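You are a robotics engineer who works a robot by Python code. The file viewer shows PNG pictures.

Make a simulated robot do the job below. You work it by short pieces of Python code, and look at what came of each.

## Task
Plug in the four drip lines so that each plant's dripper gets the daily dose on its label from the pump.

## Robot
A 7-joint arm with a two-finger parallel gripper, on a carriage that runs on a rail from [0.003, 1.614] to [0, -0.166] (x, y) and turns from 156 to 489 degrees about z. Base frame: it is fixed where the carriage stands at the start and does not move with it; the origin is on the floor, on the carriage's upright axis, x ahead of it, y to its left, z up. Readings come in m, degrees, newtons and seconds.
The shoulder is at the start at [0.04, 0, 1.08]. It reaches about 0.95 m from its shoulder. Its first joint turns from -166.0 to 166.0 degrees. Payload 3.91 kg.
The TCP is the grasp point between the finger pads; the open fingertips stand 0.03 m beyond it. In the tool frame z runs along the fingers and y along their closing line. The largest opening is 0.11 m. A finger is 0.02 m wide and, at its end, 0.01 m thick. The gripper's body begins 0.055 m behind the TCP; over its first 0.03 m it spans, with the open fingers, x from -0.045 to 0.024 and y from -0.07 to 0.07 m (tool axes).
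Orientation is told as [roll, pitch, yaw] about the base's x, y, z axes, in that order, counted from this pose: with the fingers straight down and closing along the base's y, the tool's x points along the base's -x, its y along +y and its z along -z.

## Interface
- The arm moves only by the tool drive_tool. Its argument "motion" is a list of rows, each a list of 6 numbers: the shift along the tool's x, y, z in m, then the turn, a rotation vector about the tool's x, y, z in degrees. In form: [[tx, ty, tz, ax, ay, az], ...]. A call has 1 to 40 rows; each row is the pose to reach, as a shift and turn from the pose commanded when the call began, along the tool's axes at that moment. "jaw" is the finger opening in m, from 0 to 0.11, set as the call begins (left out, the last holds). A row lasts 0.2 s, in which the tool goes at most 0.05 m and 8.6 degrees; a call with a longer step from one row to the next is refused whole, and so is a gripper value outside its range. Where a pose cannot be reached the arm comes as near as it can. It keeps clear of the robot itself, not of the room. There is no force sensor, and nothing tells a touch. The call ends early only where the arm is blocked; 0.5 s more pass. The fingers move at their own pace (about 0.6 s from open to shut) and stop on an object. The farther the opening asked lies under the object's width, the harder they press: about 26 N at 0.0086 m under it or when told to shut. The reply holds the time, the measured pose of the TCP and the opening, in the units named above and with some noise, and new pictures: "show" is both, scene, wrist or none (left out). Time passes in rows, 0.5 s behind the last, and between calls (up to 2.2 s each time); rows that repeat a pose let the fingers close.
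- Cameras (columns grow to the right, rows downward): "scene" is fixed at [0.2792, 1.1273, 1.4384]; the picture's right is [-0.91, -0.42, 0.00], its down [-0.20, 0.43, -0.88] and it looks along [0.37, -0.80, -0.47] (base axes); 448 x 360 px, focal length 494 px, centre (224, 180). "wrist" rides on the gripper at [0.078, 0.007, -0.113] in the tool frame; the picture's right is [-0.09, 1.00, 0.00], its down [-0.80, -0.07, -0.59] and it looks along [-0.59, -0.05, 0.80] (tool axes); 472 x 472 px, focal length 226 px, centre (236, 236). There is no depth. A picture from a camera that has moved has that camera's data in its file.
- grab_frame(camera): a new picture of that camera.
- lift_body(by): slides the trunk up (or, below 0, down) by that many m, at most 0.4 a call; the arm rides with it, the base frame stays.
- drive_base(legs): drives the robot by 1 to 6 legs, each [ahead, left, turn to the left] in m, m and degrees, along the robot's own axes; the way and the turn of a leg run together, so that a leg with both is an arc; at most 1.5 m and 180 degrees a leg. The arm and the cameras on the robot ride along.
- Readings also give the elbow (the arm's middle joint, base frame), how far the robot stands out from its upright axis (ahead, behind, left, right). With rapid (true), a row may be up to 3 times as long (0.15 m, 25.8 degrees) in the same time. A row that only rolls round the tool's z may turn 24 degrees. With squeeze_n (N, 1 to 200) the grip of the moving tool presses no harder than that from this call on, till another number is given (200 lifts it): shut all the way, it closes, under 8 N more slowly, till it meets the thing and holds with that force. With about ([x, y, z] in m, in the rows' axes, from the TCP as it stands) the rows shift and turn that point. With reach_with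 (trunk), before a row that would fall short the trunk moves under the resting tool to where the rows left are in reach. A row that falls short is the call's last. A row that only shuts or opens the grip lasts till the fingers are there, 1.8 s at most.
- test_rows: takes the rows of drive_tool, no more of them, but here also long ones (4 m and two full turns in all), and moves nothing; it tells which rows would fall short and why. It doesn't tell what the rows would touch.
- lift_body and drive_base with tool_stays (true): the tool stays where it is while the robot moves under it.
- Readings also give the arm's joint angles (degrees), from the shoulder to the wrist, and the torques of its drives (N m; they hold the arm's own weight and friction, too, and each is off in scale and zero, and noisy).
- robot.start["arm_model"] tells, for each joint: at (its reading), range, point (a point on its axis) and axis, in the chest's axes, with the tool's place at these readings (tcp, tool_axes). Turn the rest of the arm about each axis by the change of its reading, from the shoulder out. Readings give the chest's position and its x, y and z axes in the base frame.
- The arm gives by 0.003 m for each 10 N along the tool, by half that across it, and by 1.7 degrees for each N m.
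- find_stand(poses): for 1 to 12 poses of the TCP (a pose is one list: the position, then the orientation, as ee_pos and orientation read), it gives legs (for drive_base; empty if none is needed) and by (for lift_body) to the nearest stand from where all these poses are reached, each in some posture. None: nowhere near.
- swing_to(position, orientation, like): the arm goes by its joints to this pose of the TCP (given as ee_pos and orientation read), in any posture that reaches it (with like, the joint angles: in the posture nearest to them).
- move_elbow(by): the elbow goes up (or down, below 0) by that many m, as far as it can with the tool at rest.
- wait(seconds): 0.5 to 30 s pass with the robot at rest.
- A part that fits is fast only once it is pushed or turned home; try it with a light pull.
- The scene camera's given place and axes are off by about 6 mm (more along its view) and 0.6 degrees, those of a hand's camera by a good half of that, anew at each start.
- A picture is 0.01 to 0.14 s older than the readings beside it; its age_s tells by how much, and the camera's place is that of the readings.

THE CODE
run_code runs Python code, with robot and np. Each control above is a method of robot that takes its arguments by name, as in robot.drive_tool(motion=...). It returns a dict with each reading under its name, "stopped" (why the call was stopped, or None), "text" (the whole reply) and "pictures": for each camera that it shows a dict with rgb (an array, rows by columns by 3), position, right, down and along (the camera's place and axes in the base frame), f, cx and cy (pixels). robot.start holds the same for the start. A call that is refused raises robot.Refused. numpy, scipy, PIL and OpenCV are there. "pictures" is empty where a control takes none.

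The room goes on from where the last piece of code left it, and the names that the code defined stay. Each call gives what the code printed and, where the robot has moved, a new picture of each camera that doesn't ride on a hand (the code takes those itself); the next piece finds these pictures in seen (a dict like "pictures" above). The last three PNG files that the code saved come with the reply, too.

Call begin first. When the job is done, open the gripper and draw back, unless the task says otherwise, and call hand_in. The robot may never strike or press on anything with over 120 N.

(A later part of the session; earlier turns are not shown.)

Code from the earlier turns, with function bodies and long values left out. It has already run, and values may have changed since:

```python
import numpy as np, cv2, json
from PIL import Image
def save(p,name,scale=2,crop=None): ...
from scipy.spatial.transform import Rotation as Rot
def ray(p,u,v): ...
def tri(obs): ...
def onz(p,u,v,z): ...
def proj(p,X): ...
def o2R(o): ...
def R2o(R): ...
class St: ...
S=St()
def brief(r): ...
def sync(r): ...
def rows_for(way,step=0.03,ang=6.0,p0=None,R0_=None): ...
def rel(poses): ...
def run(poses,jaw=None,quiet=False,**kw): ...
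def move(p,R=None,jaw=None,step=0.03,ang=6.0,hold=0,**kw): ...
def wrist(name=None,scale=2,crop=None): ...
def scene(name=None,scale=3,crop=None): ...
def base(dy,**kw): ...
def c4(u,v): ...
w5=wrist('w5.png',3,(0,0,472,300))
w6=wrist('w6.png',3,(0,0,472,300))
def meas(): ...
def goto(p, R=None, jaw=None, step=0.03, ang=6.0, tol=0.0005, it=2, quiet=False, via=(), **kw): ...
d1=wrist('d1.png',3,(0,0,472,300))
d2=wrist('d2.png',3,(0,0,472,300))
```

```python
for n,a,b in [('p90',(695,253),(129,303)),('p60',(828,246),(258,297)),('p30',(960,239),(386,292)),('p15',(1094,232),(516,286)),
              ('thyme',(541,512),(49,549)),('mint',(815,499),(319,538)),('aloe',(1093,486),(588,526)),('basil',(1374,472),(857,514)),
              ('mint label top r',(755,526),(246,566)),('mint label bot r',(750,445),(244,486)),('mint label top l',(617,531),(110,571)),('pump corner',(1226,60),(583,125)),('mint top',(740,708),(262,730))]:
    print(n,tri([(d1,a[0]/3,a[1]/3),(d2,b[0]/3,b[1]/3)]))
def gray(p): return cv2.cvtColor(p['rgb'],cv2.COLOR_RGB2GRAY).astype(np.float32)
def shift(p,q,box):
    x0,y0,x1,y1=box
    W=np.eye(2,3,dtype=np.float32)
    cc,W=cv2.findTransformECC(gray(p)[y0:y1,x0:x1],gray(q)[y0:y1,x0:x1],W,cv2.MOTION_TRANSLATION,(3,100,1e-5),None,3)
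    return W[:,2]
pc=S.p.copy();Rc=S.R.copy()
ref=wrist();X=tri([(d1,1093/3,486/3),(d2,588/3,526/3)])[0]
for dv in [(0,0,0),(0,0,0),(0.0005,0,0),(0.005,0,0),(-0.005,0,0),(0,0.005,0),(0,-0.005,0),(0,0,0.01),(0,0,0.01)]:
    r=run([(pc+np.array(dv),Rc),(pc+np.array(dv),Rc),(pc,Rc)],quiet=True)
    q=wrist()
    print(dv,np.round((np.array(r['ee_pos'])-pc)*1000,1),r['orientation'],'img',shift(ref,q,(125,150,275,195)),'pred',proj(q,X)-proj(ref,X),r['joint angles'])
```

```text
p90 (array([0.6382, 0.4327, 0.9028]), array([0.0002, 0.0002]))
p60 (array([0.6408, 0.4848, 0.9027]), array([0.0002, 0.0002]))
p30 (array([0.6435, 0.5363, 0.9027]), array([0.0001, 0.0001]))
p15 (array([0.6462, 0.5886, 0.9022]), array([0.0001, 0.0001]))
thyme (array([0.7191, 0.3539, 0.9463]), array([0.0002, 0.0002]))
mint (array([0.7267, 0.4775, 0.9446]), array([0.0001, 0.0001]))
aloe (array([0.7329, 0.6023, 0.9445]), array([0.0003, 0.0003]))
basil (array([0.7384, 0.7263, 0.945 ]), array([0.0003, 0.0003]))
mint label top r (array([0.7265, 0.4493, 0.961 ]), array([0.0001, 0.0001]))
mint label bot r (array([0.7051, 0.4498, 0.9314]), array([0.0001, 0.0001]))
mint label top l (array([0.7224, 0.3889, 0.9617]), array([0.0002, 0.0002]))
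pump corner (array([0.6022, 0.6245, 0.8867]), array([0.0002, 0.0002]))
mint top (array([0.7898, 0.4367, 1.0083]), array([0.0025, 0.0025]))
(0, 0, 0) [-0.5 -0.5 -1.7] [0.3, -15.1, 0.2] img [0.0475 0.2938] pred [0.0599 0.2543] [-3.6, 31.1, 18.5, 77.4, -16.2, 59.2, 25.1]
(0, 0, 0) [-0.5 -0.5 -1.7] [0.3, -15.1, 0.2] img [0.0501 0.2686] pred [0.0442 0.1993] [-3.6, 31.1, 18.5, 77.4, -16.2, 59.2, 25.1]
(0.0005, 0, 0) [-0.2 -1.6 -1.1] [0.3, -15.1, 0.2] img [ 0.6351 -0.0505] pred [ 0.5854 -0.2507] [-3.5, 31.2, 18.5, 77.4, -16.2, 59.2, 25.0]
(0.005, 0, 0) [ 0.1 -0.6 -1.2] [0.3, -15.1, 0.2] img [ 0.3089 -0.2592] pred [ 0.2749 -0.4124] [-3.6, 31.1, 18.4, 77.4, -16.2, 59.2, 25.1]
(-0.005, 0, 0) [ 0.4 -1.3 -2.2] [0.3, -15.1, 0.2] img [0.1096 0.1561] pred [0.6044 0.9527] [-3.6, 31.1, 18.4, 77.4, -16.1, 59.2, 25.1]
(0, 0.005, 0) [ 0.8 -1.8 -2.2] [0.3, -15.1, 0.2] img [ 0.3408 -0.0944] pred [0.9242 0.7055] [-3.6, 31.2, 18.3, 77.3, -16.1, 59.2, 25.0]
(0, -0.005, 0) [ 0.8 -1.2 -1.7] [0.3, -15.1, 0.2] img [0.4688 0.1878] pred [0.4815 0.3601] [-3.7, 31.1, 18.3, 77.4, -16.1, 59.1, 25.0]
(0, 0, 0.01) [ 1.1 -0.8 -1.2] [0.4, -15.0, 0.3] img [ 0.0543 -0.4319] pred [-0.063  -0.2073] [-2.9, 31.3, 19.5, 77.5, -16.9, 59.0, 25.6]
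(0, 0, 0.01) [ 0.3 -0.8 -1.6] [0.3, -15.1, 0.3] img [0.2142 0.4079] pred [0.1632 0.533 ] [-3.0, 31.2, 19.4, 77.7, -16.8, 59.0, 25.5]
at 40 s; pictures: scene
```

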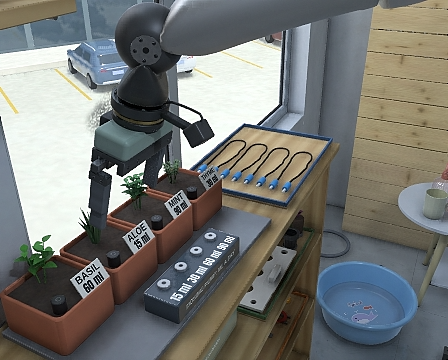

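```python
cal=[w5,w6,d1,d2]
tgt=np.array([0.655,0.51,0.905])
def viewpose(tgt,o,d):
    R=o2R(o); return tgt-R@np.array([0,0.0,d]),R
plan=[([0,-20,0],.15),([0,-40,0],.13),([0,-35,35],.15),([0,-10,45],.17),([0,0,90],.19),([0,15,90],.19),([0,0,45],.19),([0,0,0],.19),([0,-35,-35],.15),([0,-10,-45],.17),([0,0,-90],.19),([0,30,-90],.2),([0,0,-130],.2)]
for o,d in plan:
    p,R=viewpose(tgt,o,d)
    r=move(p,R,quiet=True)
    if r['stopped']: break
    q=wrist(); cal.append(q)
    mp,mR=meas()
    print(o,p,np.round((mp-p)*1000,1),np.round(Rot.from_matrix(mR@R.T).as_rotvec(degrees=True),2),r['joint angles'])
def sheet(ps,name,cols=4,crop=(0,0,472,300),scale=1):
    ims=[cv2.resize(np.ascontiguousarray((p['rgb'] if isinstance(p,dict) else p)[crop[1]:crop[3],crop[0]:crop[2]]),None,fx=scale,fy=scale,interpolation=cv2.INTER_CUBIC) for p in ps]
    while len(ims)%cols: ims.append(np.zeros_like(ims[0]))
    Image.fromarray(np.vstack([np.hstack(ims[i:i+cols]) for i in range(0,len(ims),cols)])).save(name)
sheet(cal[4:],'cal.png')
```

```text
[0, -20, 0] [0.6037 0.51   1.046 ] [ 0.8 -1.9 -2.6] [0.28 0.   0.2 ] [13.8, 23.4, 18.0, 103.6, -13.0, 34.7, 11.3]
[0, -40, 0] [0.5714 0.51   1.0046] [ 2.9 -2.  -1.9] [ 0.38 -0.1   0.42] [-7.7, 19.0, -7.9, 125.4, -24.1, -4.8, 26.1]
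[0, -35, 35] [0.5845 0.4607 1.0279] [ 1.9 -1.7 -2.3] [-0.2  -0.14  0.43] [66.9, 45.9, 73.1, 112.6, -43.3, 27.9, -11.9]
[0, -10, 45] [0.6341 0.4891 1.0724] [ 1.4 -2.2 -3.7] [ 0.35 -0.07  0.34] [43.7, 48.6, 67.7, 84.0, -41.7, 68.0, -19.3]
[0, 0, 90] [0.655 0.51  1.095] [-1.6 -2.4 -3.3] [0.2 0.  0.3] [33.1, 54.0, 69.8, 69.6, -49.3, 86.7, -61.3]
[0, 15, 90] [0.655  0.5592 1.0885] [-0.3 -1.9 -3.4] [-0.1  -0.29  0.28] [20.5, 52.6, 62.7, 67.9, -57.7, 92.3, -54.0]
[0, 0, 45] [0.655 0.51  1.095] [ 0.  -2.  -2.3] [0.14 0.   0.  ] [30.9, 50.2, 62.4, 69.5, -43.1, 83.6, -19.1]
[0, 0, 0] [0.655 0.51  1.095] [ 0.2 -2.2 -1.9] [ 0.  -0.2  0.2] [28.5, 47.1, 55.2, 69.7, -37.5, 80.8, 22.9]
[0, -35, -35] [0.5845 0.5593 1.0279] [ 0.1 -1.6 -2.3] [ 0.29 -0.45  0.35] [13.0, 25.9, 34.8, 112.1, -69.0, 44.1, 103.0]
[0, -10, -45] [0.6341 0.5309 1.0724] [ 0.4 -1.9 -3.1] [ 0.28 -0.28  0.37] [23.2, 37.1, 43.5, 84.0, -36.4, 65.7, 72.8]
[0, 0, -90] [0.655 0.51  1.095] [ 0.6  0.  -2.7] [-0.   0.1 -0. ] [19.8, 41.0, 36.1, 69.5, -23.3, 76.6, 105.2]
[0, 30, -90] [0.655  0.41   1.0782] [ 0.9 -2.1 -2. ] [ 0.2  -0.52  0.4 ] [41.2, 51.0, 47.0, 64.7, -4.6, 78.4, 84.7]
[0, 0, -130] [0.655 0.51  1.105] [ 0.6 -1.4 -1.8] [ 0.4  -0.46  0.1 ] [15.3, 38.7, 27.7, 68.7, -17.1, 76.2, 141.3]
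at 62 s; pictures: scene, cal.png
```

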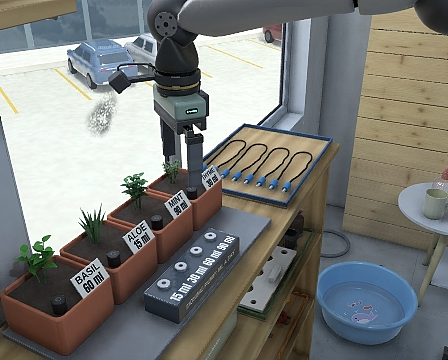

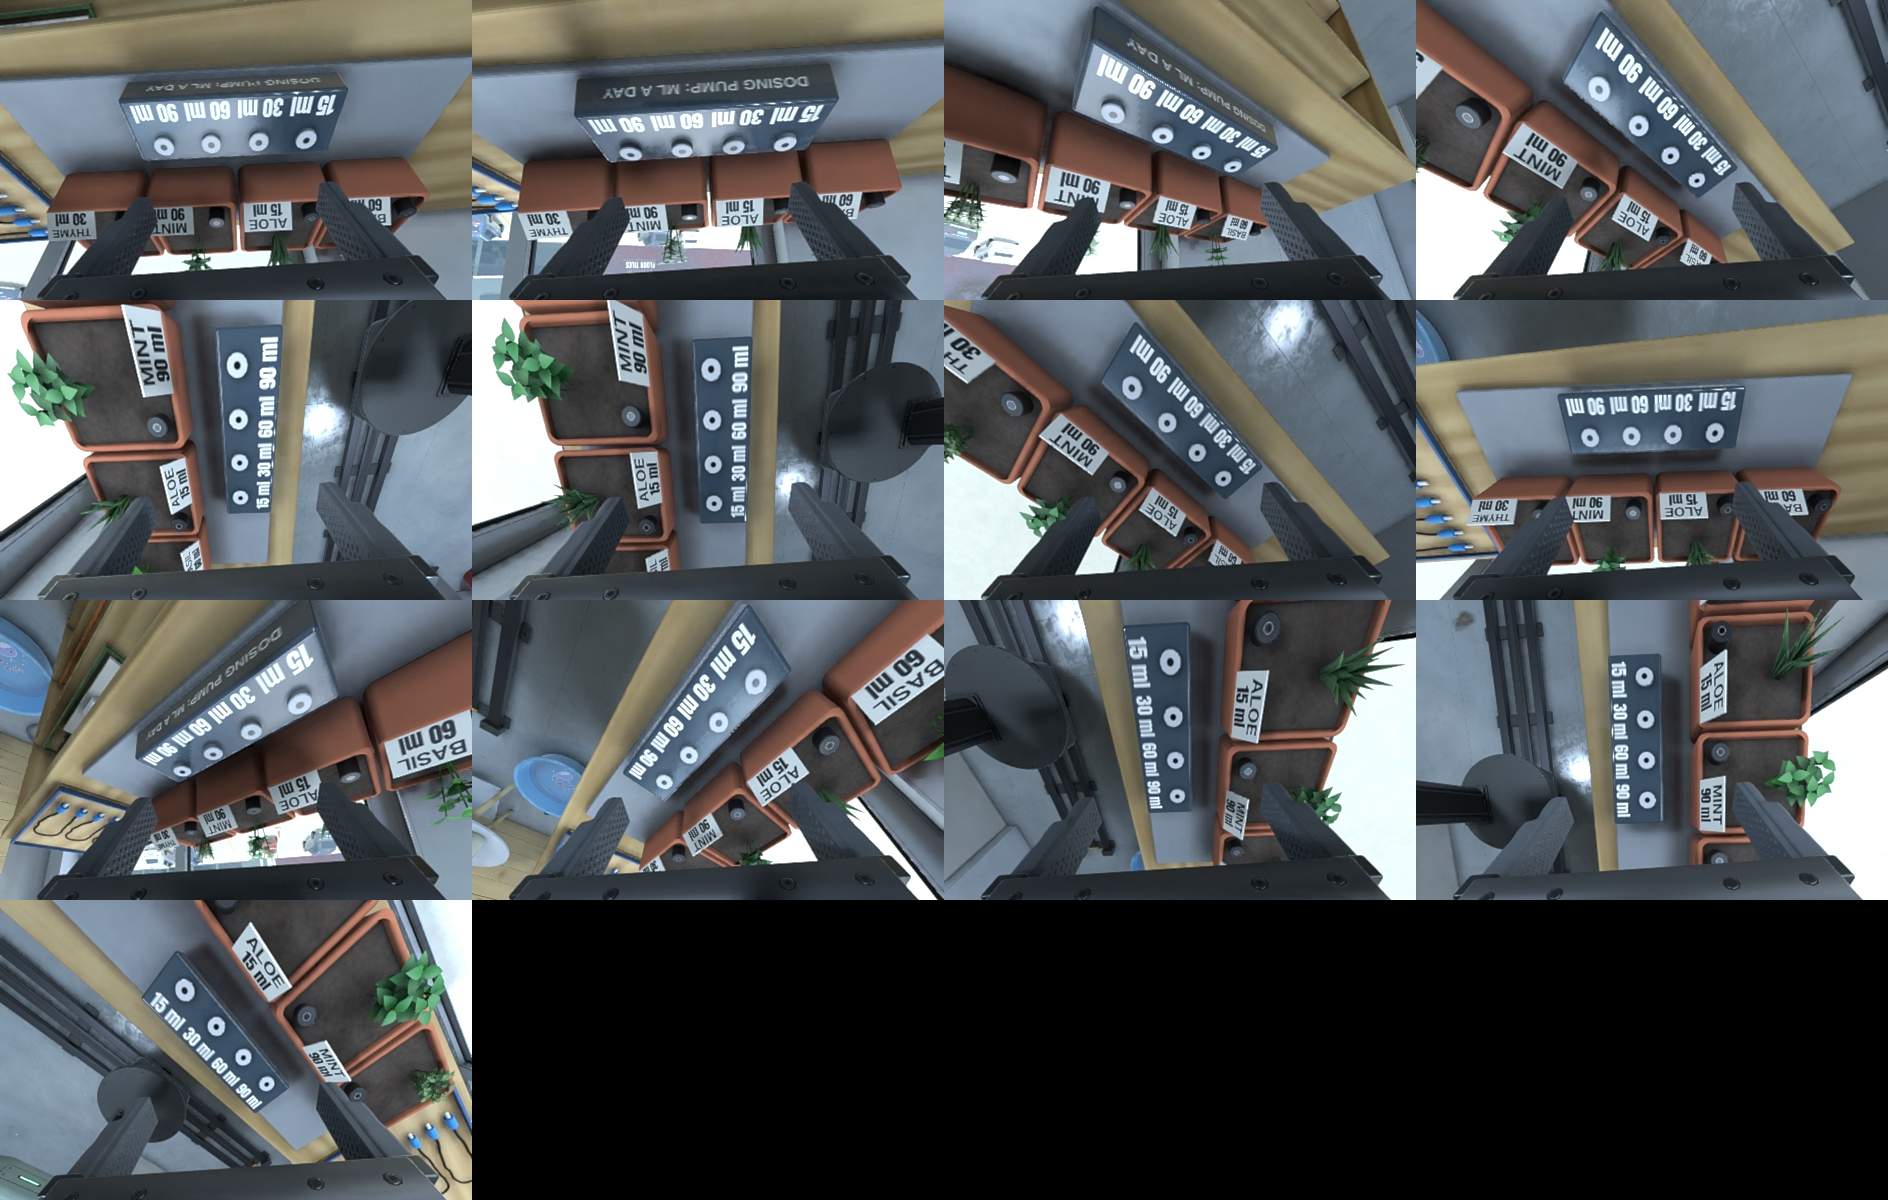

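```python
LM={'p90':[0.6382,0.4327,0.9028],'p60':[0.6408,0.4848,0.9027],'p30':[0.6435,0.5363,0.9027],'p15':[0.6462,0.5886,0.9022],
    'thyme':[0.7191,0.3539,0.9463],'mint':[0.7267,0.4775,0.9446],'aloe':[0.7329,0.6023,0.9445],'basil':[0.7384,0.7263,0.945]}
LM={k:np.array(v) for k,v in LM.items()}
def projN(p,X):
    d=X-np.array(p['position']);z=d@np.array(p['along'])
    return np.stack([p['cx']+p['f']*(d@np.array(p['right']))/z,p['cy']+p['f']*(d@np.array(p['down']))/z],-1)
def rect(p,c,half=0.02,res=0.0002,color=False,hy=None):
    n=int(round(half/res)); m=n if hy is None else int(round(hy/res))
    gx=np.arange(-n,n+1)*res; gy=np.arange(-m,m+1)*res
    X=np.zeros((2*n+1,2*m+1,3)); X[...,0]=c[0]-gx[:,None]; X[...,1]=c[1]-gy[None,:]; X[...,2]=c[2]   # up = +x, left = +y
    uv=(projN(p,X)-0.5).astype(np.float32)
    im=p['rgb'] if color else gray(p)
    return cv2.remap(im,uv[...,0],uv[...,1],cv2.INTER_CUBIC)
def findlm(p,name,c,search=0.007):
    res=0.0002; im=rect(p,c,0.02,res)
    n=45; yy,xx=np.mgrid[-n:n+1,-n:n+1]*res; rr=np.hypot(xx,yy)
    if name[0]=='p':
        T=1/(1+np.exp(-(rr-0.0038)/0.0005)); M=(rr<0.0075)
    else:
        T=np.exp(-((rr-0.0035)/0.001)**2); M=(rr<0.007)
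    sc=cv2.matchTemplate(im,T.astype(np.float32),cv2.TM_CCOEFF_NORMED,mask=M.astype(np.float32))
    sc=np.nan_to_num(sc,nan=-1,posinf=-1,neginf=-1)
    k=sc.shape[0]//2; yy,xx=np.mgrid[-k:k+1,-k:k+1]*res; sc[np.hypot(xx,yy)>search]=-1
    i,j=np.unravel_index(sc.argmax(),sc.shape)
    def sub(a,b,c_): 
        d=a-2*b+c_; return 0 if d==0 or min(a,c_)<=-1 else 0.5*(a-c_)/d
    di=sub(sc[i-1,j],sc[i,j],sc[i+1,j]); dj=sub(sc[i,j-1],sc[i,j],sc[i,j+1])
    X=np.array([c[0]-(i+di-k)*res,c[1]-(j+dj-k)*res,c[2]])
    return proj(p,X),sc[i,j],X,im,(j+dj-k+100,i+di-k+100)
OBS=[];tiles=[]
for vi,p in enumerate(cal):
    row=[]
    for n,c in LM.items():
        uv=proj(p,c)
        if not(8<uv[0]<464 and 8<uv[1]<275): row.append(np.zeros((100,100,3),np.uint8)); continue
        uv,s_,X,im,(a,b)=findlm(p,n,c)
        t=cv2.cvtColor(np.clip(im*(1 if n[0]=='p' else 1.6),0,255).astype(np.uint8),cv2.COLOR_GRAY2RGB)
        ok=s_>(0.85 if n[0]=='p' else 0.6)
        cv2.circle(t,(int(round(a)),int(round(b))),3,(0,255,0) if ok else (255,0,0),-1)
        t=cv2.resize(t,(100,100),interpolation=cv2.INTER_AREA); cv2.putText(t,'%.2f'%s_,(0,10),0,0.4,(255,255,0)); row.append(t)
        if ok: OBS.append((vi,n,uv))
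    tiles.append(np.vstack(row))
Image.fromarray(np.hstack(tiles)).save('t.png'); print(len(OBS))
```

```text
75
at 62 s; pictures: t.png
```

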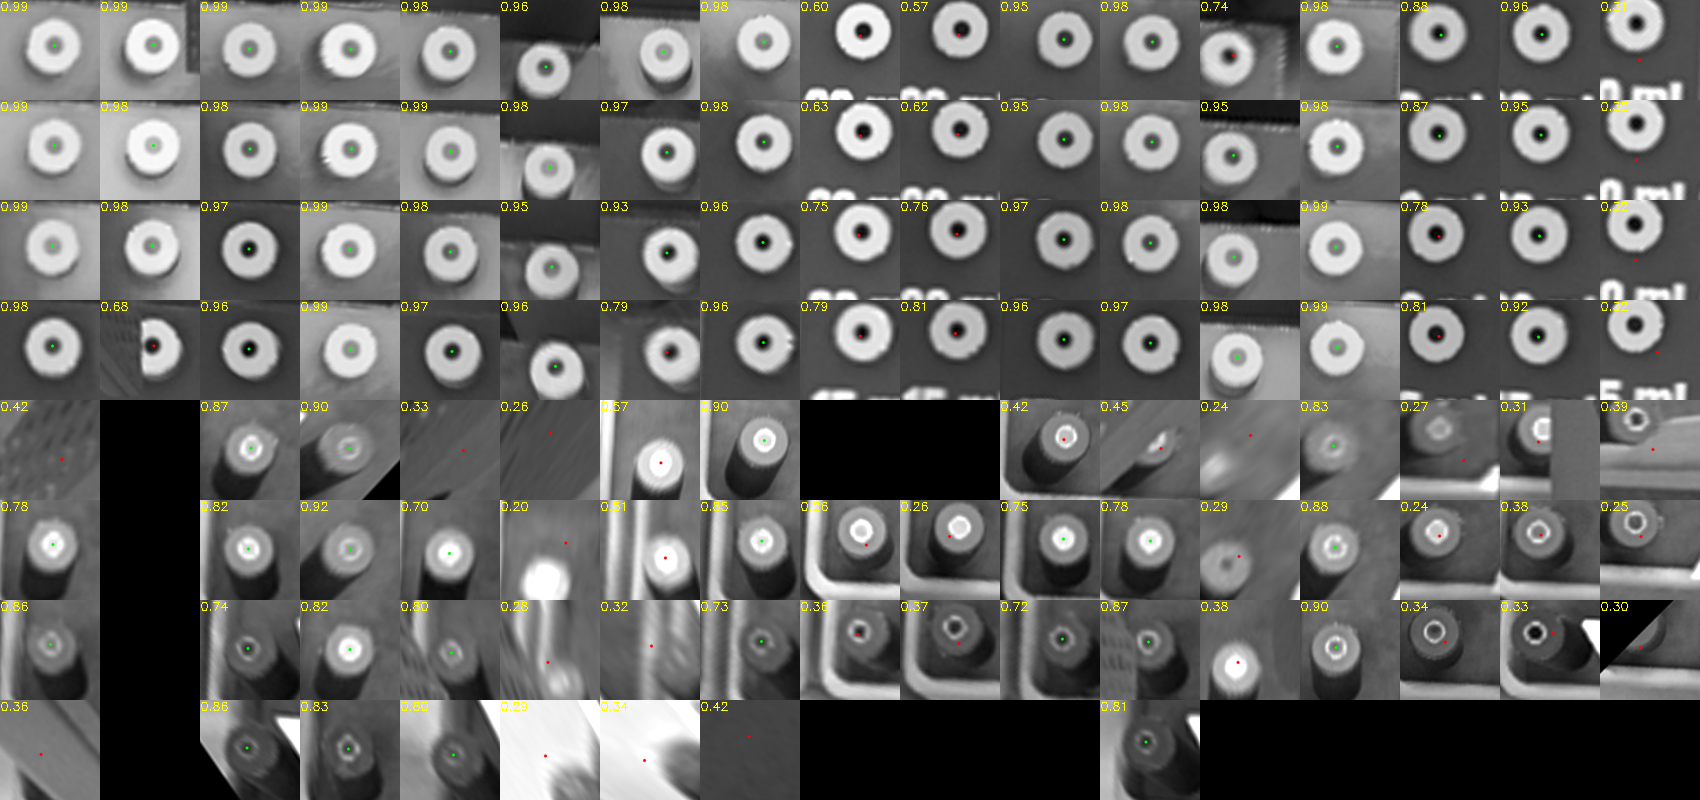

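```python
from scipy.optimize import least_squares
def camR(p):
    M=np.stack([p['right'],p['down'],p['along']],1); U,_,Vt=np.linalg.svd(M); return U@Vt
# nominal mount in the tool frame
ts=[];Rs=[]
for p in cal:
    mp,mR=p['meas'][0],o2R(p['meas'][1]); ts.append(mR.T@(p['position']-mp)); Rs.append(mR.T@camR(p))
TN=np.mean(ts,0); RN=Rot.from_matrix(Rs).mean().as_matrix(); print(TN,np.std(ts,0)); print(RN)
def toolpose(p):
    Rt=camR(p)@RN.T; return p['position']-Rt@TN,Rt
HE={'t':TN.copy(),'R':RN.copy(),'f':226.1}
def mkcam(p,pt,Rt,he=None):
    he=he or HE
    Rc_=Rt@he['R']; q=dict(p); q.update(position=pt+Rt@he['t'],right=Rc_[:,0],down=Rc_[:,1],along=Rc_[:,2],f=he['f'],pt=pt,Rt=Rt); return q
names=list(LM)
def BA(cal,OBS,freef=True,verbose=True):
    tp=[toolpose(p) for p in cal]; nv=len(cal)
    def unpack(x):
        he={'t':TN+x[:3],'R':RN@Rot.from_rotvec(x[3:6]).as_matrix(),'f':226.1+x[6]}
        L={n:x[7+3*i:10+3*i] for i,n in enumerate(names)}
        o=7+3*len(names); V=x[o:].reshape(nv,6)
        cams=[mkcam(cal[i],tp[i][0]+V[i,:3],Rot.from_rotvec(V[i,3:]).as_matrix()@tp[i][1],he) for i in range(nv)]
        return he,L,V,cams
    def f(x):
        he,L,V,cams=unpack(x)
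        r=[(proj(cams[vi],L[n])-uv)/(0.15 if n[0]=='p' else 0.25) for vi,n,uv in OBS]
        return np.concatenate(r+[(V[:,:3]/0.0007).ravel(),(V[:,3:]/np.radians(0.15)).ravel(),x[:3]/0.005,x[3:6]/np.radians(0.6),[x[6]/(2 if freef else 0.01)]])
    x0=np.concatenate([np.zeros(7)]+[LM[n] for n in names]+[np.zeros(nv*6)])
    so=least_squares(f,x0,loss='soft_l1',f_scale=2,x_scale='jac')
    he,L,V,cams=unpack(so.x)
    e=np.array([proj(cams[vi],L[n])-uv for vi,n,uv in OBS])
    if verbose:
        sd=np.sqrt(np.diag(np.linalg.inv(so.jac.T@so.jac)))
        print('dt mm',so.x[:3]*1000,sd[:3]*1000,'drot',np.degrees(so.x[3:6]),np.degrees(sd[3:6]),'df',so.x[6],sd[6],'rms px',e.std(),np.abs(e).max(),'V',V[:,:3].std(0)*1000,np.degrees(V[:,3:].std(0)))
    return he,L,V,cams
def detect(cams,search):
    O=[]
    for vi,p in enumerate(cams):
        for n,c in LM.items():
            uv=proj(p,c)
            if not(8<uv[0]<464 and 8<uv[1]<275): continue
            uv,s_,X,im,_=findlm(p,n,c,search)
            if s_>(0.9 if n[0]=='p' else 0.72): O.append((vi,n,uv))
    return O
OBS=[o for o in OBS if not(o[0]==14)]
for it in range(3):
    HE,LM,V,cams=BA(cal,OBS); OBS=detect(cams,0.005 if it==0 else 0.002); print(len(OBS))
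for n in LM: print(n,LM[n])
print(np.round(V[:,:3]*1000,1))
```

```text
[ 0.0792  0.007  -0.1126] [0.0012 0.0006 0.0008]
[[-0.0877 -0.8011 -0.592 ]
 [ 0.9962 -0.0705 -0.052 ]
 [-0.0001 -0.5943  0.8042]]
dt mm [-6.3775  0.4999  5.0354] [0.9789 0.8083 1.3508] drot [ 0.1367  0.1787 -0.0974] [0.1485 0.1666 0.1895] df 0.10648618634973671 0.8212299208964446 rms px 0.05158068650473207 0.16262634008950272 V [0.3271 0.2728 0.3804] [0.0519 0.0402 0.0608]
102
dt mm [-5.8129  0.2079  4.666 ] [0.6333 0.5443 1.2249] drot [ 0.027   0.1638 -0.0297] [0.0901 0.1367 0.1582] df 0.15448508852712584 0.5359143759709393 rms px 0.034929651602387764 0.13729566868704524 V [0.4309 0.405  0.3953] [0.0463 0.0482 0.0467]
102
dt mm [-5.8245  0.2048  4.6731] [0.6332 0.5443 1.225 ] drot [ 0.0284  0.1642 -0.0298] [0.0901 0.1367 0.1582] df 0.1514009062107455 0.535985854657807 rms px 0.03523413859156673 0.1398465549182788 V [0.4319 0.4052 0.3943] [0.0462 0.0479 0.0467]
102
p90 [0.6459 0.4328 0.8986]
p60 [0.6483 0.4849 0.8986]
p30 [0.6508 0.5369 0.8985]
p15 [0.6532 0.589  0.8984]
thyme [0.7285 0.3533 0.9408]
mint [0.7343 0.4784 0.9406]
aloe [0.7401 0.6035 0.9407]
basil [0.7458 0.7286 0.9405]
[[ 0.1  0.4 -0. ]
 [-0.   0.4  0.2]
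 [ 0.2 -0.4 -0.4]
 [-0.3  0.1 -0.1]
 [-0.2 -0.1  0. ]
 [ 1.  -0.  -0.2]
 [-0.5 -0.1  0. ]
 [ 0.2  0.2 -0.2]
 [ 0.8 -0.3  0.3]
 [ 0.2 -0.2 -0.6]
 [-0.2  1.1  0.5]
 [-0.9 -0.1 -0.1]
 [-0.1  0.1  0.4]
 [ 0.4 -0.5  0.4]
 [-0.2  0.5 -0.8]
 [-0.  -0.6  0.7]
 [-0.2 -0.2 -0.1]]
at 62 s; pictures: none, as the robot has not moved
```

```python
A=[];b=[]
for p,c in zip(cal,cams):
    mp,mR=p['meas'][0],o2R(p['meas'][1])
    print(p['meas'][1],np.round(mR.T@(p['position']-mp)*1000,1),np.round(Rot.from_matrix(RN.T@mR.T@camR(p)).as_rotvec(degrees=True),2),' ba-meas',np.round((c['pt']-mp)*1000,1),' ba-cmd',np.round((c['pt']-p['tcp'])*1000,1),np.round(Rot.from_matrix(c['Rt']@p['R'].T).as_rotvec(degrees=True),2))
    A.append(np.hstack([mR,np.eye(3)]));b.append(p['position']-mp)
x,*_=np.linalg.lstsq(np.vstack(A),np.concatenate(b),rcond=None);print(x,(np.vstack(A)@x-np.concatenate(b)).std())
```

```text
[-0.2 -0.1  0.3] [  79.7    6.5 -113.7] [-0.11  0.06  0.07]  ba-meas [-0.1  0.   1.2]  ba-cmd [-1.5  0.5  2.3] [-0.07 -0.23  0.31]
[-0.2  0.   0.3] [  78.3    7.1 -112.8] [-0.08  0.04 -0.  ]  ba-meas [1.1 0.6 0.5]  ba-cmd [-1.   0.3  2.3] [-0.15 -0.09  0.35]
[  0.2 -14.6  -0.1] [  81.     7.6 -111.5] [-0.08 -0.05  0.09]  ba-meas [-1.2  0.  -1.8]  ba-cmd [-1.2  0.7  0.1] [ 0.11  0.31 -0.09]
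[  0.3 -15.1   0.2] [  78.8    7.2 -113.1] [0.01 0.01 0.02]  ba-meas [-0.1  0.3  0.5]  ba-cmd [-0.3 -0.3 -1.2] [ 0.3  -0.03  0.34]
[  0.3 -20.    0.1] [  79.     8.  -112.5] [-0.01 -0.04  0.07]  ba-meas [ 0.1  0.8 -0. ]  ba-cmd [ 0.9 -1.1 -2.6] [ 0.31 -0.01  0.2 ]
[  0.5 -40.1   0.1] [  81.7    7.3 -113.2] [ 0.07 -0.15 -0.03]  ba-meas [-1.4 -0.1 -1.6]  ba-cmd [ 1.4 -2.1 -3.5] [ 0.29 -0.07  0.29]
[ -0.3 -35.   35.6] [  80.1    6.7 -112. ] [-0.11  0.11  0.  ]  ba-meas [-0.7 -0.3 -0.7]  ba-cmd [ 1.2 -2.  -3. ] [-0.09 -0.18  0.56]
[  0.2 -10.3  45.3] [  79.     7.7 -112.6] [ 0.09 -0.04 -0.11]  ba-meas [-0.2  0.6 -0.3]  ba-cmd [ 1.1 -1.6 -4. ] [ 0.26 -0.07  0.39]
[ 0.  -0.2 90.3] [  77.7    6.4 -112.5] [ 0.09  0.01 -0.03]  ba-meas [1.3 1.  0.1]  ba-cmd [-0.3 -1.4 -3.2] [ 0.1  -0.08  0.26]
[-0.3 15.1 90.2] [  78.1    6.3 -114. ] [-0.01 -0.04  0.05]  ba-meas [1.  1.2 0.5]  ba-cmd [ 0.7 -0.6 -2.9] [-0.11 -0.32  0.24]
[ 0.1 -0.1 45. ] [  79.4    6.1 -111. ] [-0.    0.05 -0.13]  ba-meas [ 0.3  0.4 -1. ]  ba-cmd [ 0.3 -1.6 -3.3] [ 0.2  -0.01  0.15]
[ 0.  -0.2  0.2] [  78.     7.7 -112. ] [-0.03  0.06 -0.03]  ba-meas [ 0.4  0.7 -0.7]  ba-cmd [ 0.6 -1.5 -2.6] [ 0.02 -0.1   0.21]
[  0.6 -35.2 -35. ] [  79.     7.3 -112.3] [ 0.08  0.08 -0.01]  ba-meas [0.3 0.3 0.1]  ba-cmd [ 0.4 -1.3 -2.2] [ 0.36 -0.41  0.33]
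[  0.4 -10.  -44.7] [  80.1    7.4 -113.1] [ 0.03 -0.02 -0.01]  ba-meas [-0.2  0.5  0.7]  ba-cmd [ 0.2 -1.4 -2.4] [ 0.23 -0.33  0.31]
[ -0.1   0.  -90. ] [  76.9    6.8 -113.5] [ 0.12 -0.02  0.08]  ba-meas [-0.5 -1.5 -0.1]  ba-cmd [ 0.1 -1.5 -2.8] [ 0.19  0.08 -0.08]
[  0.6  30.2 -89.3] [  79.2    6.3 -111.9] [ 0.06 -0.02 -0.02]  ba-meas [-0.8 -0.1  0.1]  ba-cmd [ 0.1 -2.2 -1.9] [ 0.26 -0.5   0.38]
[   0.1    0.6 -129.9] [  80.1    7.1 -112.3] [-0.11 -0.06 -0.01]  ba-meas [ 0.2  0.4 -0.3]  ba-cmd [ 0.8 -1.  -2.1] [ 0.31 -0.33  0.06]
[ 0.079   0.0068 -0.1145  0.0002  0.0004 -0.002 ] 0.0007919931485306698
at 62 s; pictures: none, as the robot has not moved
```

```python
S.p=S.p+np.array([0.0006,-0.0015,-0.0027]); S.R=Rot.from_rotvec(np.radians([0.2,-0.15,0.25])).as_matrix()@S.R
def wrist(name=None,scale=2,crop=None):
    p=robot.grab_frame(camera='wrist')['pictures']['wrist']
    p['tcp']=S.p.copy();p['R']=S.R.copy();p['meas']=(np.array(S.last['ee_pos']),np.array(S.last['orientation']));p['w']=S.last['width']
    pt,Rt=toolpose(p); q=mkcam(p,pt,Rt)
    if name: save(q,name,scale,crop)
    return q
def toolcam(p):
    return mkcam(p,np.zeros(3),np.eye(3))
r=move([0.62,0.25,1.12],o2R([0,0,-90]))
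F=[]
for w in (0.11,0.06,0.026,0.015):
    run([(S.p,S.R)]*2,jaw=w,quiet=True); F.append(wrist()); print(S.last['width'])
def draw(p,pts,crop,scale,col=(255,0,0),im=None,lines=False):
    if im is None: im=cv2.resize(np.ascontiguousarray(p['rgb'][crop[1]:crop[3],crop[0]:crop[2]]),None,fx=scale,fy=scale,interpolation=cv2.INTER_CUBIC)
    uv=[(proj(p,X)-np.array(crop[:2]))*scale-0.5 for X in pts]
    for i,u in enumerate(uv):
        if lines:
            if i: cv2.line(im,tuple(np.round(uv[i-1]*16).astype(int)),tuple(np.round(u*16).astype(int)),col,1,cv2.LINE_AA,4)
        else: cv2.circle(im,tuple(np.round(u*16).astype(int)),32,col,-1,cv2.LINE_AA,4)
    return im
ims=[]
for p in F:
    w=p['w']/2; c=toolcam(p)
    pts=[[x,s*w,z] for x in (-.01,.01) for s in(-1,1) for z in (0.03,0.0,-0.02)]
    ims.append(draw(c,pts,(110,160,370,290),4))
Image.fromarray(np.vstack([np.hstack(ims[:2]),np.hstack(ims[2:])])).save('f.png')
```

```text
t 64.6 pos [0.6184, 0.2507, 1.1209] ori [0.4, -0.2, -90.1] w 0.11 q [41.7, 42.0, 34.7, 62.3, -22.7, 81.5, 79.5] stopped None
   err mm [-1.6  0.7  0.9] deg [-0.2 -0.4 -0.1]
0.11
0.0597
0.0256
0.0145
at 68 s; pictures: scene
```

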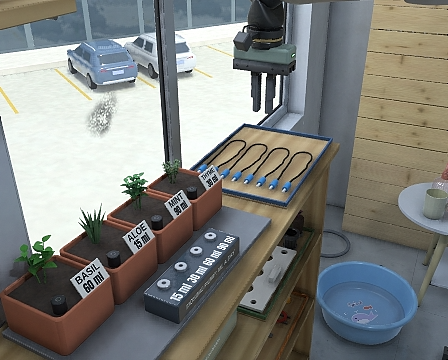

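View /workdir/runs/start0/f.png

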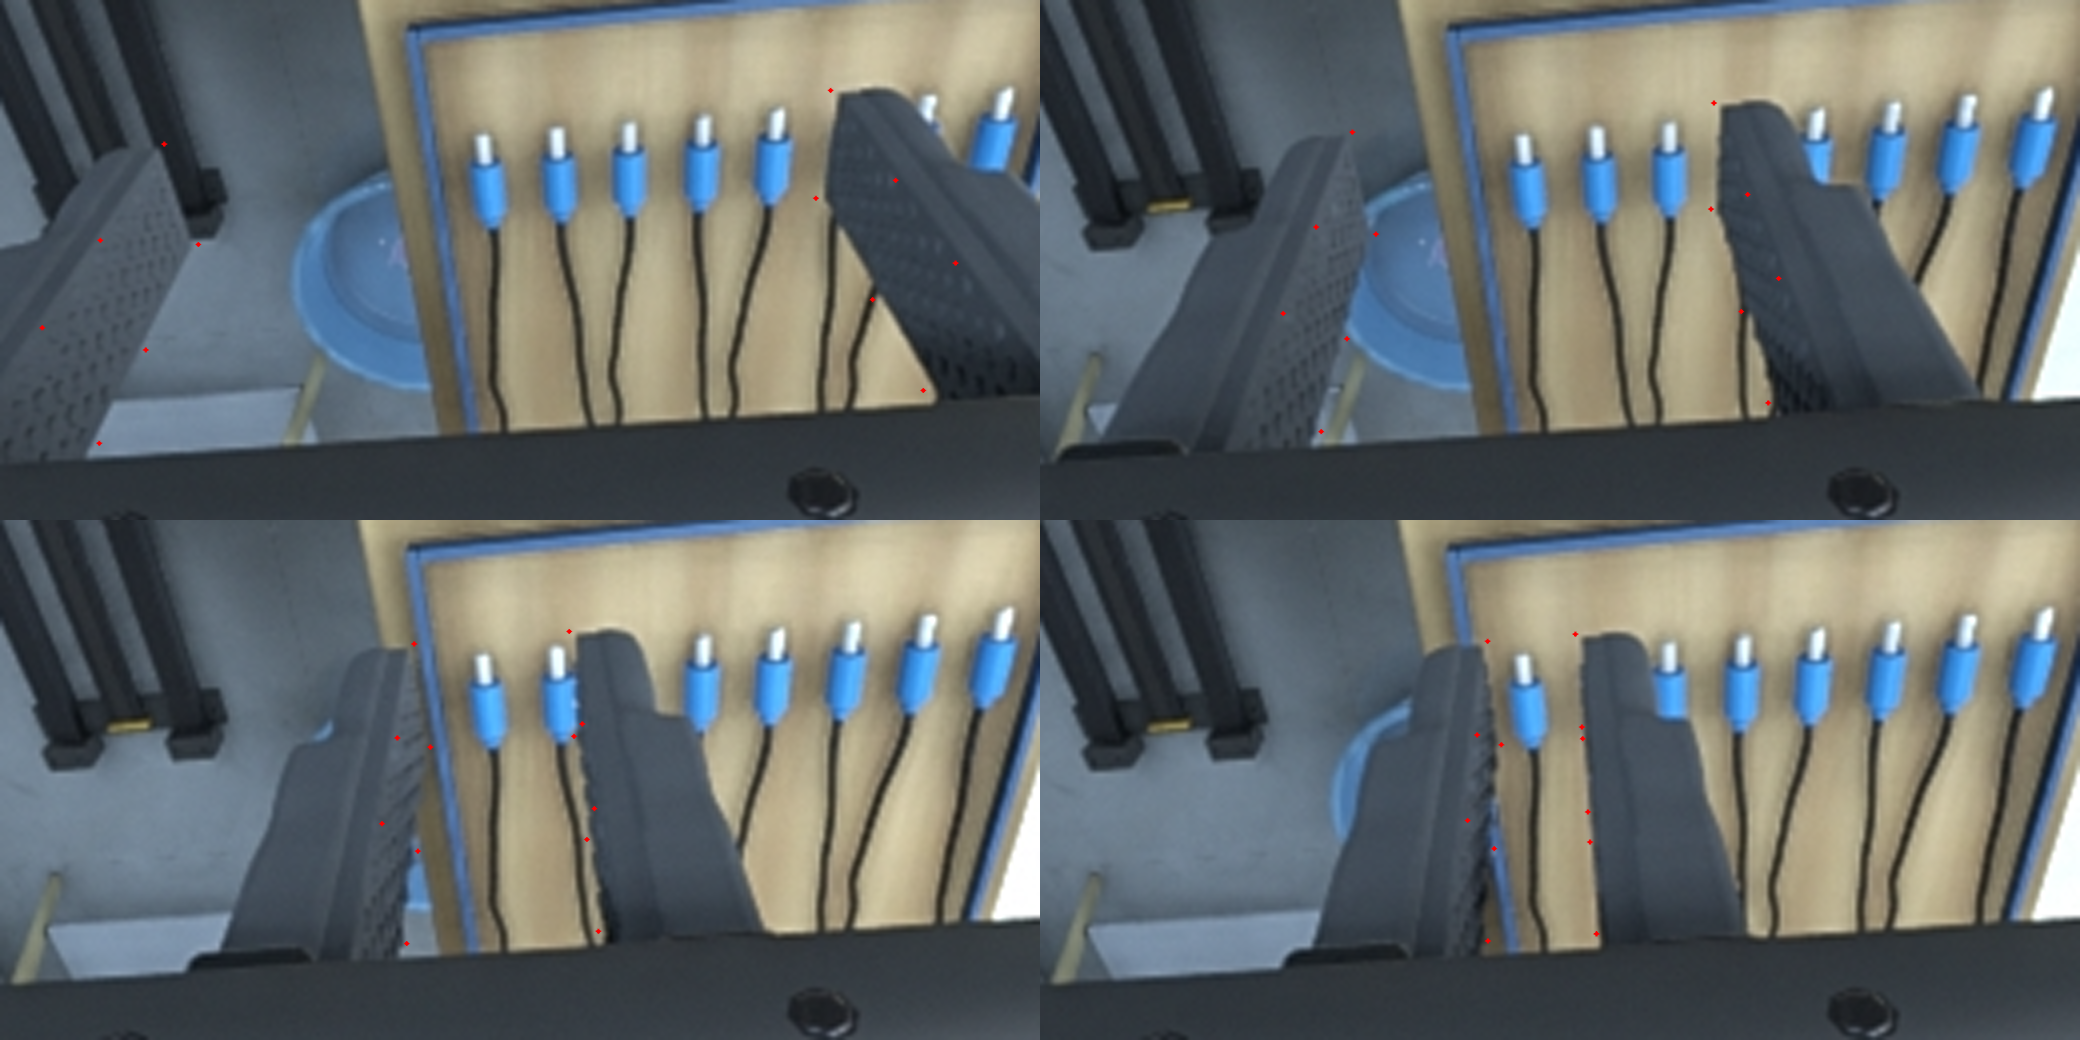

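```python
s1=scene('s.png',6,(200,0,340,130))
```

```text
at 68 s; pictures: s.png
```

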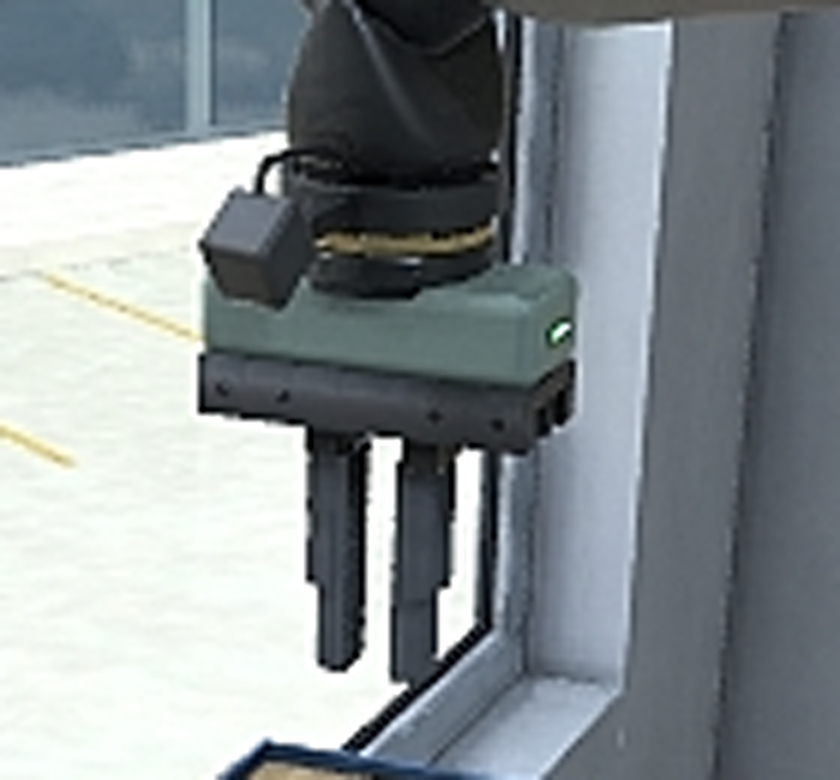

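```python
def resync(gain=1.0,p=None):
    p=p or wrist(); S.p=S.p+gain*(p['pt']-S.p)
    S.R=Rot.from_rotvec(gain*Rot.from_matrix(p['Rt']@S.R.T).as_rotvec()).as_matrix()@S.R
    return p
def base(dy,**kw):
    r=robot.drive_base(legs=[[0,float(dy),0]],**kw); S.last=r; resync(); brief(r); print(r['robot x, y, heading'],r['chest position']); return r
def cerr(p): return np.round((p['pt']-p['tcp'])*1000,1),np.round(Rot.from_matrix(p['Rt']@p['R'].T).as_rotvec(degrees=True),2)
run([(S.p,S.R)],jaw=0.11,quiet=True)
base(-0.25)
TV=[]
for p,o in [([0.62,0.11,0.95],[0,0,-90]),([0.62,0.07,0.93],[0,40,-90]),([0.70,0.09,0.95],[0,20,-90]),([0.62,0.11,0.94],[0,-20,-45]),([0.60,0.11,0.93],[0,-25,0]),([0.68,0.11,0.94],[0,-15,0])]:
    r=move(p,o2R(o),quiet=True); q=wrist(); TV.append(q); print(cerr(q),r['joint angles'],r['stopped'])
sheet(TV,'tv.png',cols=3,scale=1.3)
```

```text
t 70.8 pos [0.6168, -0.0018, 1.1199] ori [0.4, -0.2, -90.1] w 0.1097 q [41.6, 41.9, 34.7, 62.3, -22.8, 81.5, 79.6] stopped None
[-0.0026, 0.2456, 0.6] [0.0006, 0.2452, 1.079]
(array([1.1, 1.3, 0.5]), array([ 0.08, -0.01, -0.24])) [33.2, 46.1, 31.2, 83.8, -26.1, 57.4, 94.9] None
(array([-0.4,  0.3,  0.2]), array([ 0.08, -0.28, -0.12])) [51.8, 65.3, 46.8, 68.2, -4.5, 72.8, 71.1] None
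(array([-0.7, -0. , -0.8]), array([ 0.03,  0.33, -0.04])) [34.2, 64.7, 38.1, 50.9, -15.0, 76.2, 80.8] None
(array([-0.4,  1.7,  1.2]), array([0.12, 0.19, 0.04])) [29.9, 39.8, 28.1, 98.5, -49.9, 38.9, 73.6] None
(array([0.3, 1.9, 0.4]), array([-0.06, -0.15, -0.02])) [50.0, 42.0, 44.6, 108.7, -59.0, 23.4, 32.7] None
(array([0.8, 1.5, 2.2]), array([ 0.06,  0.05, -0.08])) [42.5, 54.4, 48.8, 82.8, -48.5, 48.4, 18.0] None
at 82 s; pictures: scene, tv.png
```

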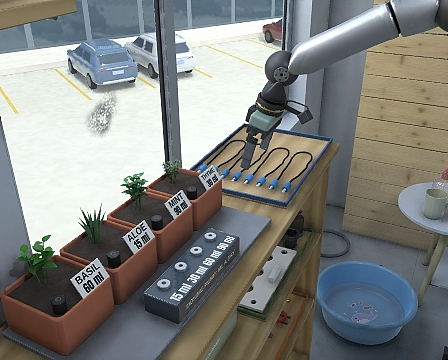

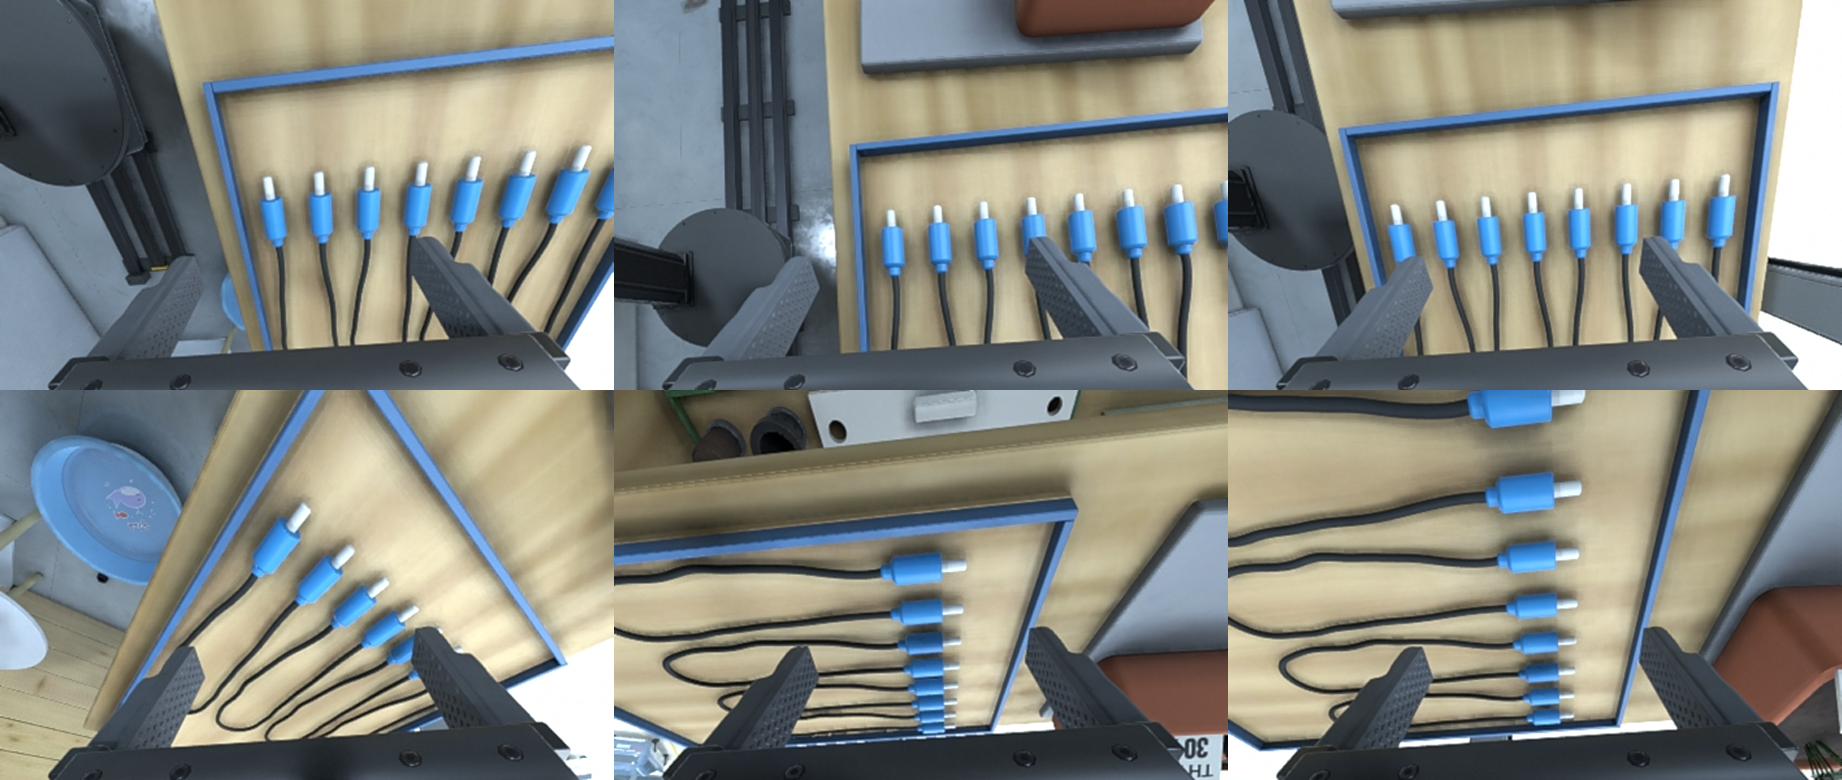

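```python
from scipy.spatial import ConvexHull
PL=dict(r=0.0078,L=0.027,r2=0.0045,l2=0.006,rp=0.003,lp=0.013)
def basis(a):
    a=a/np.linalg.norm(a); e=np.cross(a,[0,0,1.]) if abs(a[2])<0.9 else np.cross(a,[1.,0,0]); e/=np.linalg.norm(e); return e,np.cross(a,e)
TH=np.linspace(0,2*np.pi,32,endpoint=False)
def hull(p,c,a,s0,s1,r):
    e,g=basis(a); ring=r*(np.outer(np.cos(TH),e)+np.outer(np.sin(TH),g))
    uv=projN(p,np.vstack([c+a*s0+ring,c+a*s1+ring])); return uv[ConvexHull(uv).vertices]
def sdf(poly,P):
    A=poly;B=np.roll(poly,-1,0);d=B-A; w=P[:,None]-A[None]
    t=np.clip((w*d).sum(-1)/((d*d).sum(-1)+1e-12),0,1); dist=np.linalg.norm(w-t[...,None]*d,axis=-1).min(1)
    inside=((d[None,:,0]*w[...,1]-d[None,:,1]*w[...,0])>=0).all(1)
    return np.where(inside,-dist,dist)
def hulls(p,c,a,D=None):
    D=D or PL   # c = centre of the body's front face, a = direction of the pin
    return hull(p,c,a,0,-D['L'],D['r']),hull(p,c,a,-D['L'],-D['L']-D['l2'],D['r2']),hull(p,c,a,0,D['lp'],D['rp'])
def blue(p):
    im=p['rgb'].astype(np.float32); return im[...,2]-im[...,0]
def contour(p,c,a,thr=None,margin=5):
    hb,hn,hp=hulls(p,c,a); al=np.vstack([hb,hn]); x0,y0=np.maximum(0,np.floor(al.min(0)-margin-2)).astype(int); x1,y1=np.ceil(al.max(0)+margin+2).astype(int)
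    B=blue(p)[y0:y1,x0:x1]
    if B.size<30: return np.zeros((0,2))
    U=cv2.resize(B,None,fx=6,fy=6,interpolation=cv2.INTER_CUBIC)
    t=thr if thr is not None else 0.5*(np.percentile(B,93)*0.9+np.percentile(B,20))
    cs,_=cv2.findContours((U>t).astype(np.uint8),cv2.RETR_EXTERNAL,cv2.CHAIN_APPROX_NONE)
    if not cs: return np.zeros((0,2))
    cen=(proj(p,c-a*PL['L']/2)-[x0,y0])*6
    k=max(cs,key=lambda k:cv2.pointPolygonTest(k,(float(cen[0]),float(cen[1])),True))
    P=(k[::5,0,:]+0.5)/6+[x0,y0]
    return P[sdf(hp,P)>1.5]
def bres(p,P,c,a,D=None):
    hb,hn,hp=hulls(p,c,a,D); return np.minimum(sdf(hb,P),sdf(hn,P))
def overlay(p,c,a,half=30,scale=8,P=None):
    u=proj(p,c-a*0.008); x0=int(np.clip(u[0]-half,0,p['rgb'].shape[1]-2*half));y0=int(np.clip(u[1]-half,0,p['rgb'].shape[0]-2*half))
    im=cv2.resize(np.ascontiguousarray(p['rgb'][y0:y0+2*half,x0:x0+2*half]),None,fx=scale,fy=scale,interpolation=cv2.INTER_CUBIC)
    for h in hulls(p,c,a): cv2.polylines(im,[np.round(((h-[x0,y0])*scale-0.5)*16).astype(np.int32)],True,(255,0,0),1,cv2.LINE_AA,4)
    if P is not None:
        for q in P: cv2.circle(im,tuple(np.round((q-[x0,y0])*scale-0.5).astype(int)),1,(255,255,0),-1)
    return im
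def axis_of(yaw,el): return np.array([np.cos(el)*np.cos(yaw),np.cos(el)*np.sin(yaw),np.sin(el)])
use={0:[0,1,3,4],1:[0,1,2,3,4,5],2:[0,1,2,3,5]}
C={i:np.array([0.601+0.032*i,0.127,0.860]) for i in use}; AX={i:np.array([0,1.,0]) for i in use}
for it in range(3):
    CP={(i,v):contour(TV[v],C[i],AX[i],margin=10 if it==0 else 5) for i in use for v in use[i]}
    def un(x):
        D=dict(PL,r=x[0],L=x[1],r2=x[2],l2=x[3]); return D,{i:x[4+5*i:7+5*i] for i in use},{i:axis_of(*x[7+5*i:9+5*i]) for i in use},x[19:].reshape(-1,3)
    def f(x):
        D,C_,A_,V=un(x)
        return np.concatenate([bres(TV[v],P,C_[i]+V[v],A_[i],D) for (i,v),P in CP.items() if len(P)]+[V.ravel()/0.0004])
    x0=np.concatenate([[PL['r'],PL['L'],PL['r2'],PL['l2']]]+[np.r_[C[i],np.pi/2,0] for i in use]+[np.zeros(18)])
    so=least_squares(f,x0,loss='soft_l1',f_scale=0.4,x_scale='jac',max_nfev=25)
    PL,C,AX,V=un(so.x); print(PL,np.median(np.abs(so.fun)))
for i in use: print(C[i],AX[i])
print(V*1000)
Image.fromarray(np.vstack([np.hstack([overlay(TV[v],C[1]+V[v],AX[1],45,6,CP[(1,v)]) for v in vs]) for vs in ([0,1,2],[3,4,5])])).save('fit.png')
```

```text
{'r': np.float64(0.007468865344872807), 'L': np.float64(0.02607144042448665), 'r2': np.float64(0.0039079624285684325), 'l2': np.float64(0.007329252759974095), 'rp': 0.003, 'lp': 0.013} 0.15061354048273756
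{'r': np.float64(0.007406048770633624), 'L': np.float64(0.025987788985426745), 'r2': np.float64(0.003858783738279871), 'l2': np.float64(0.007305824343068576), 'rp': 0.003, 'lp': 0.013} 0.14868582811907272
{'r': np.float64(0.007406104882085864), 'L': np.float64(0.02598700527619157), 'r2': np.float64(0.003858778677087659), 'l2': np.float64(0.007306449710927687), 'rp': 0.003, 'lp': 0.013} 0.14853076128088671
[0.5999 0.1269 0.8543] [-0.0028  1.     -0.0044]
[0.6334 0.127  0.8547] [ 0.0001  1.     -0.0014]
[0.666  0.127  0.8547] [-0.0001  1.     -0.0024]
[[-0.5102 -0.0076  0.0043]
 [ 0.2566 -0.033  -0.3645]
 [ 0.0061 -0.3618  0.0906]
 [-0.1678 -0.0771 -0.0956]
 [-0.0096  0.127  -0.0077]
 [ 0.2596  0.7296  0.5285]]
at 82 s; pictures: fit.png
```

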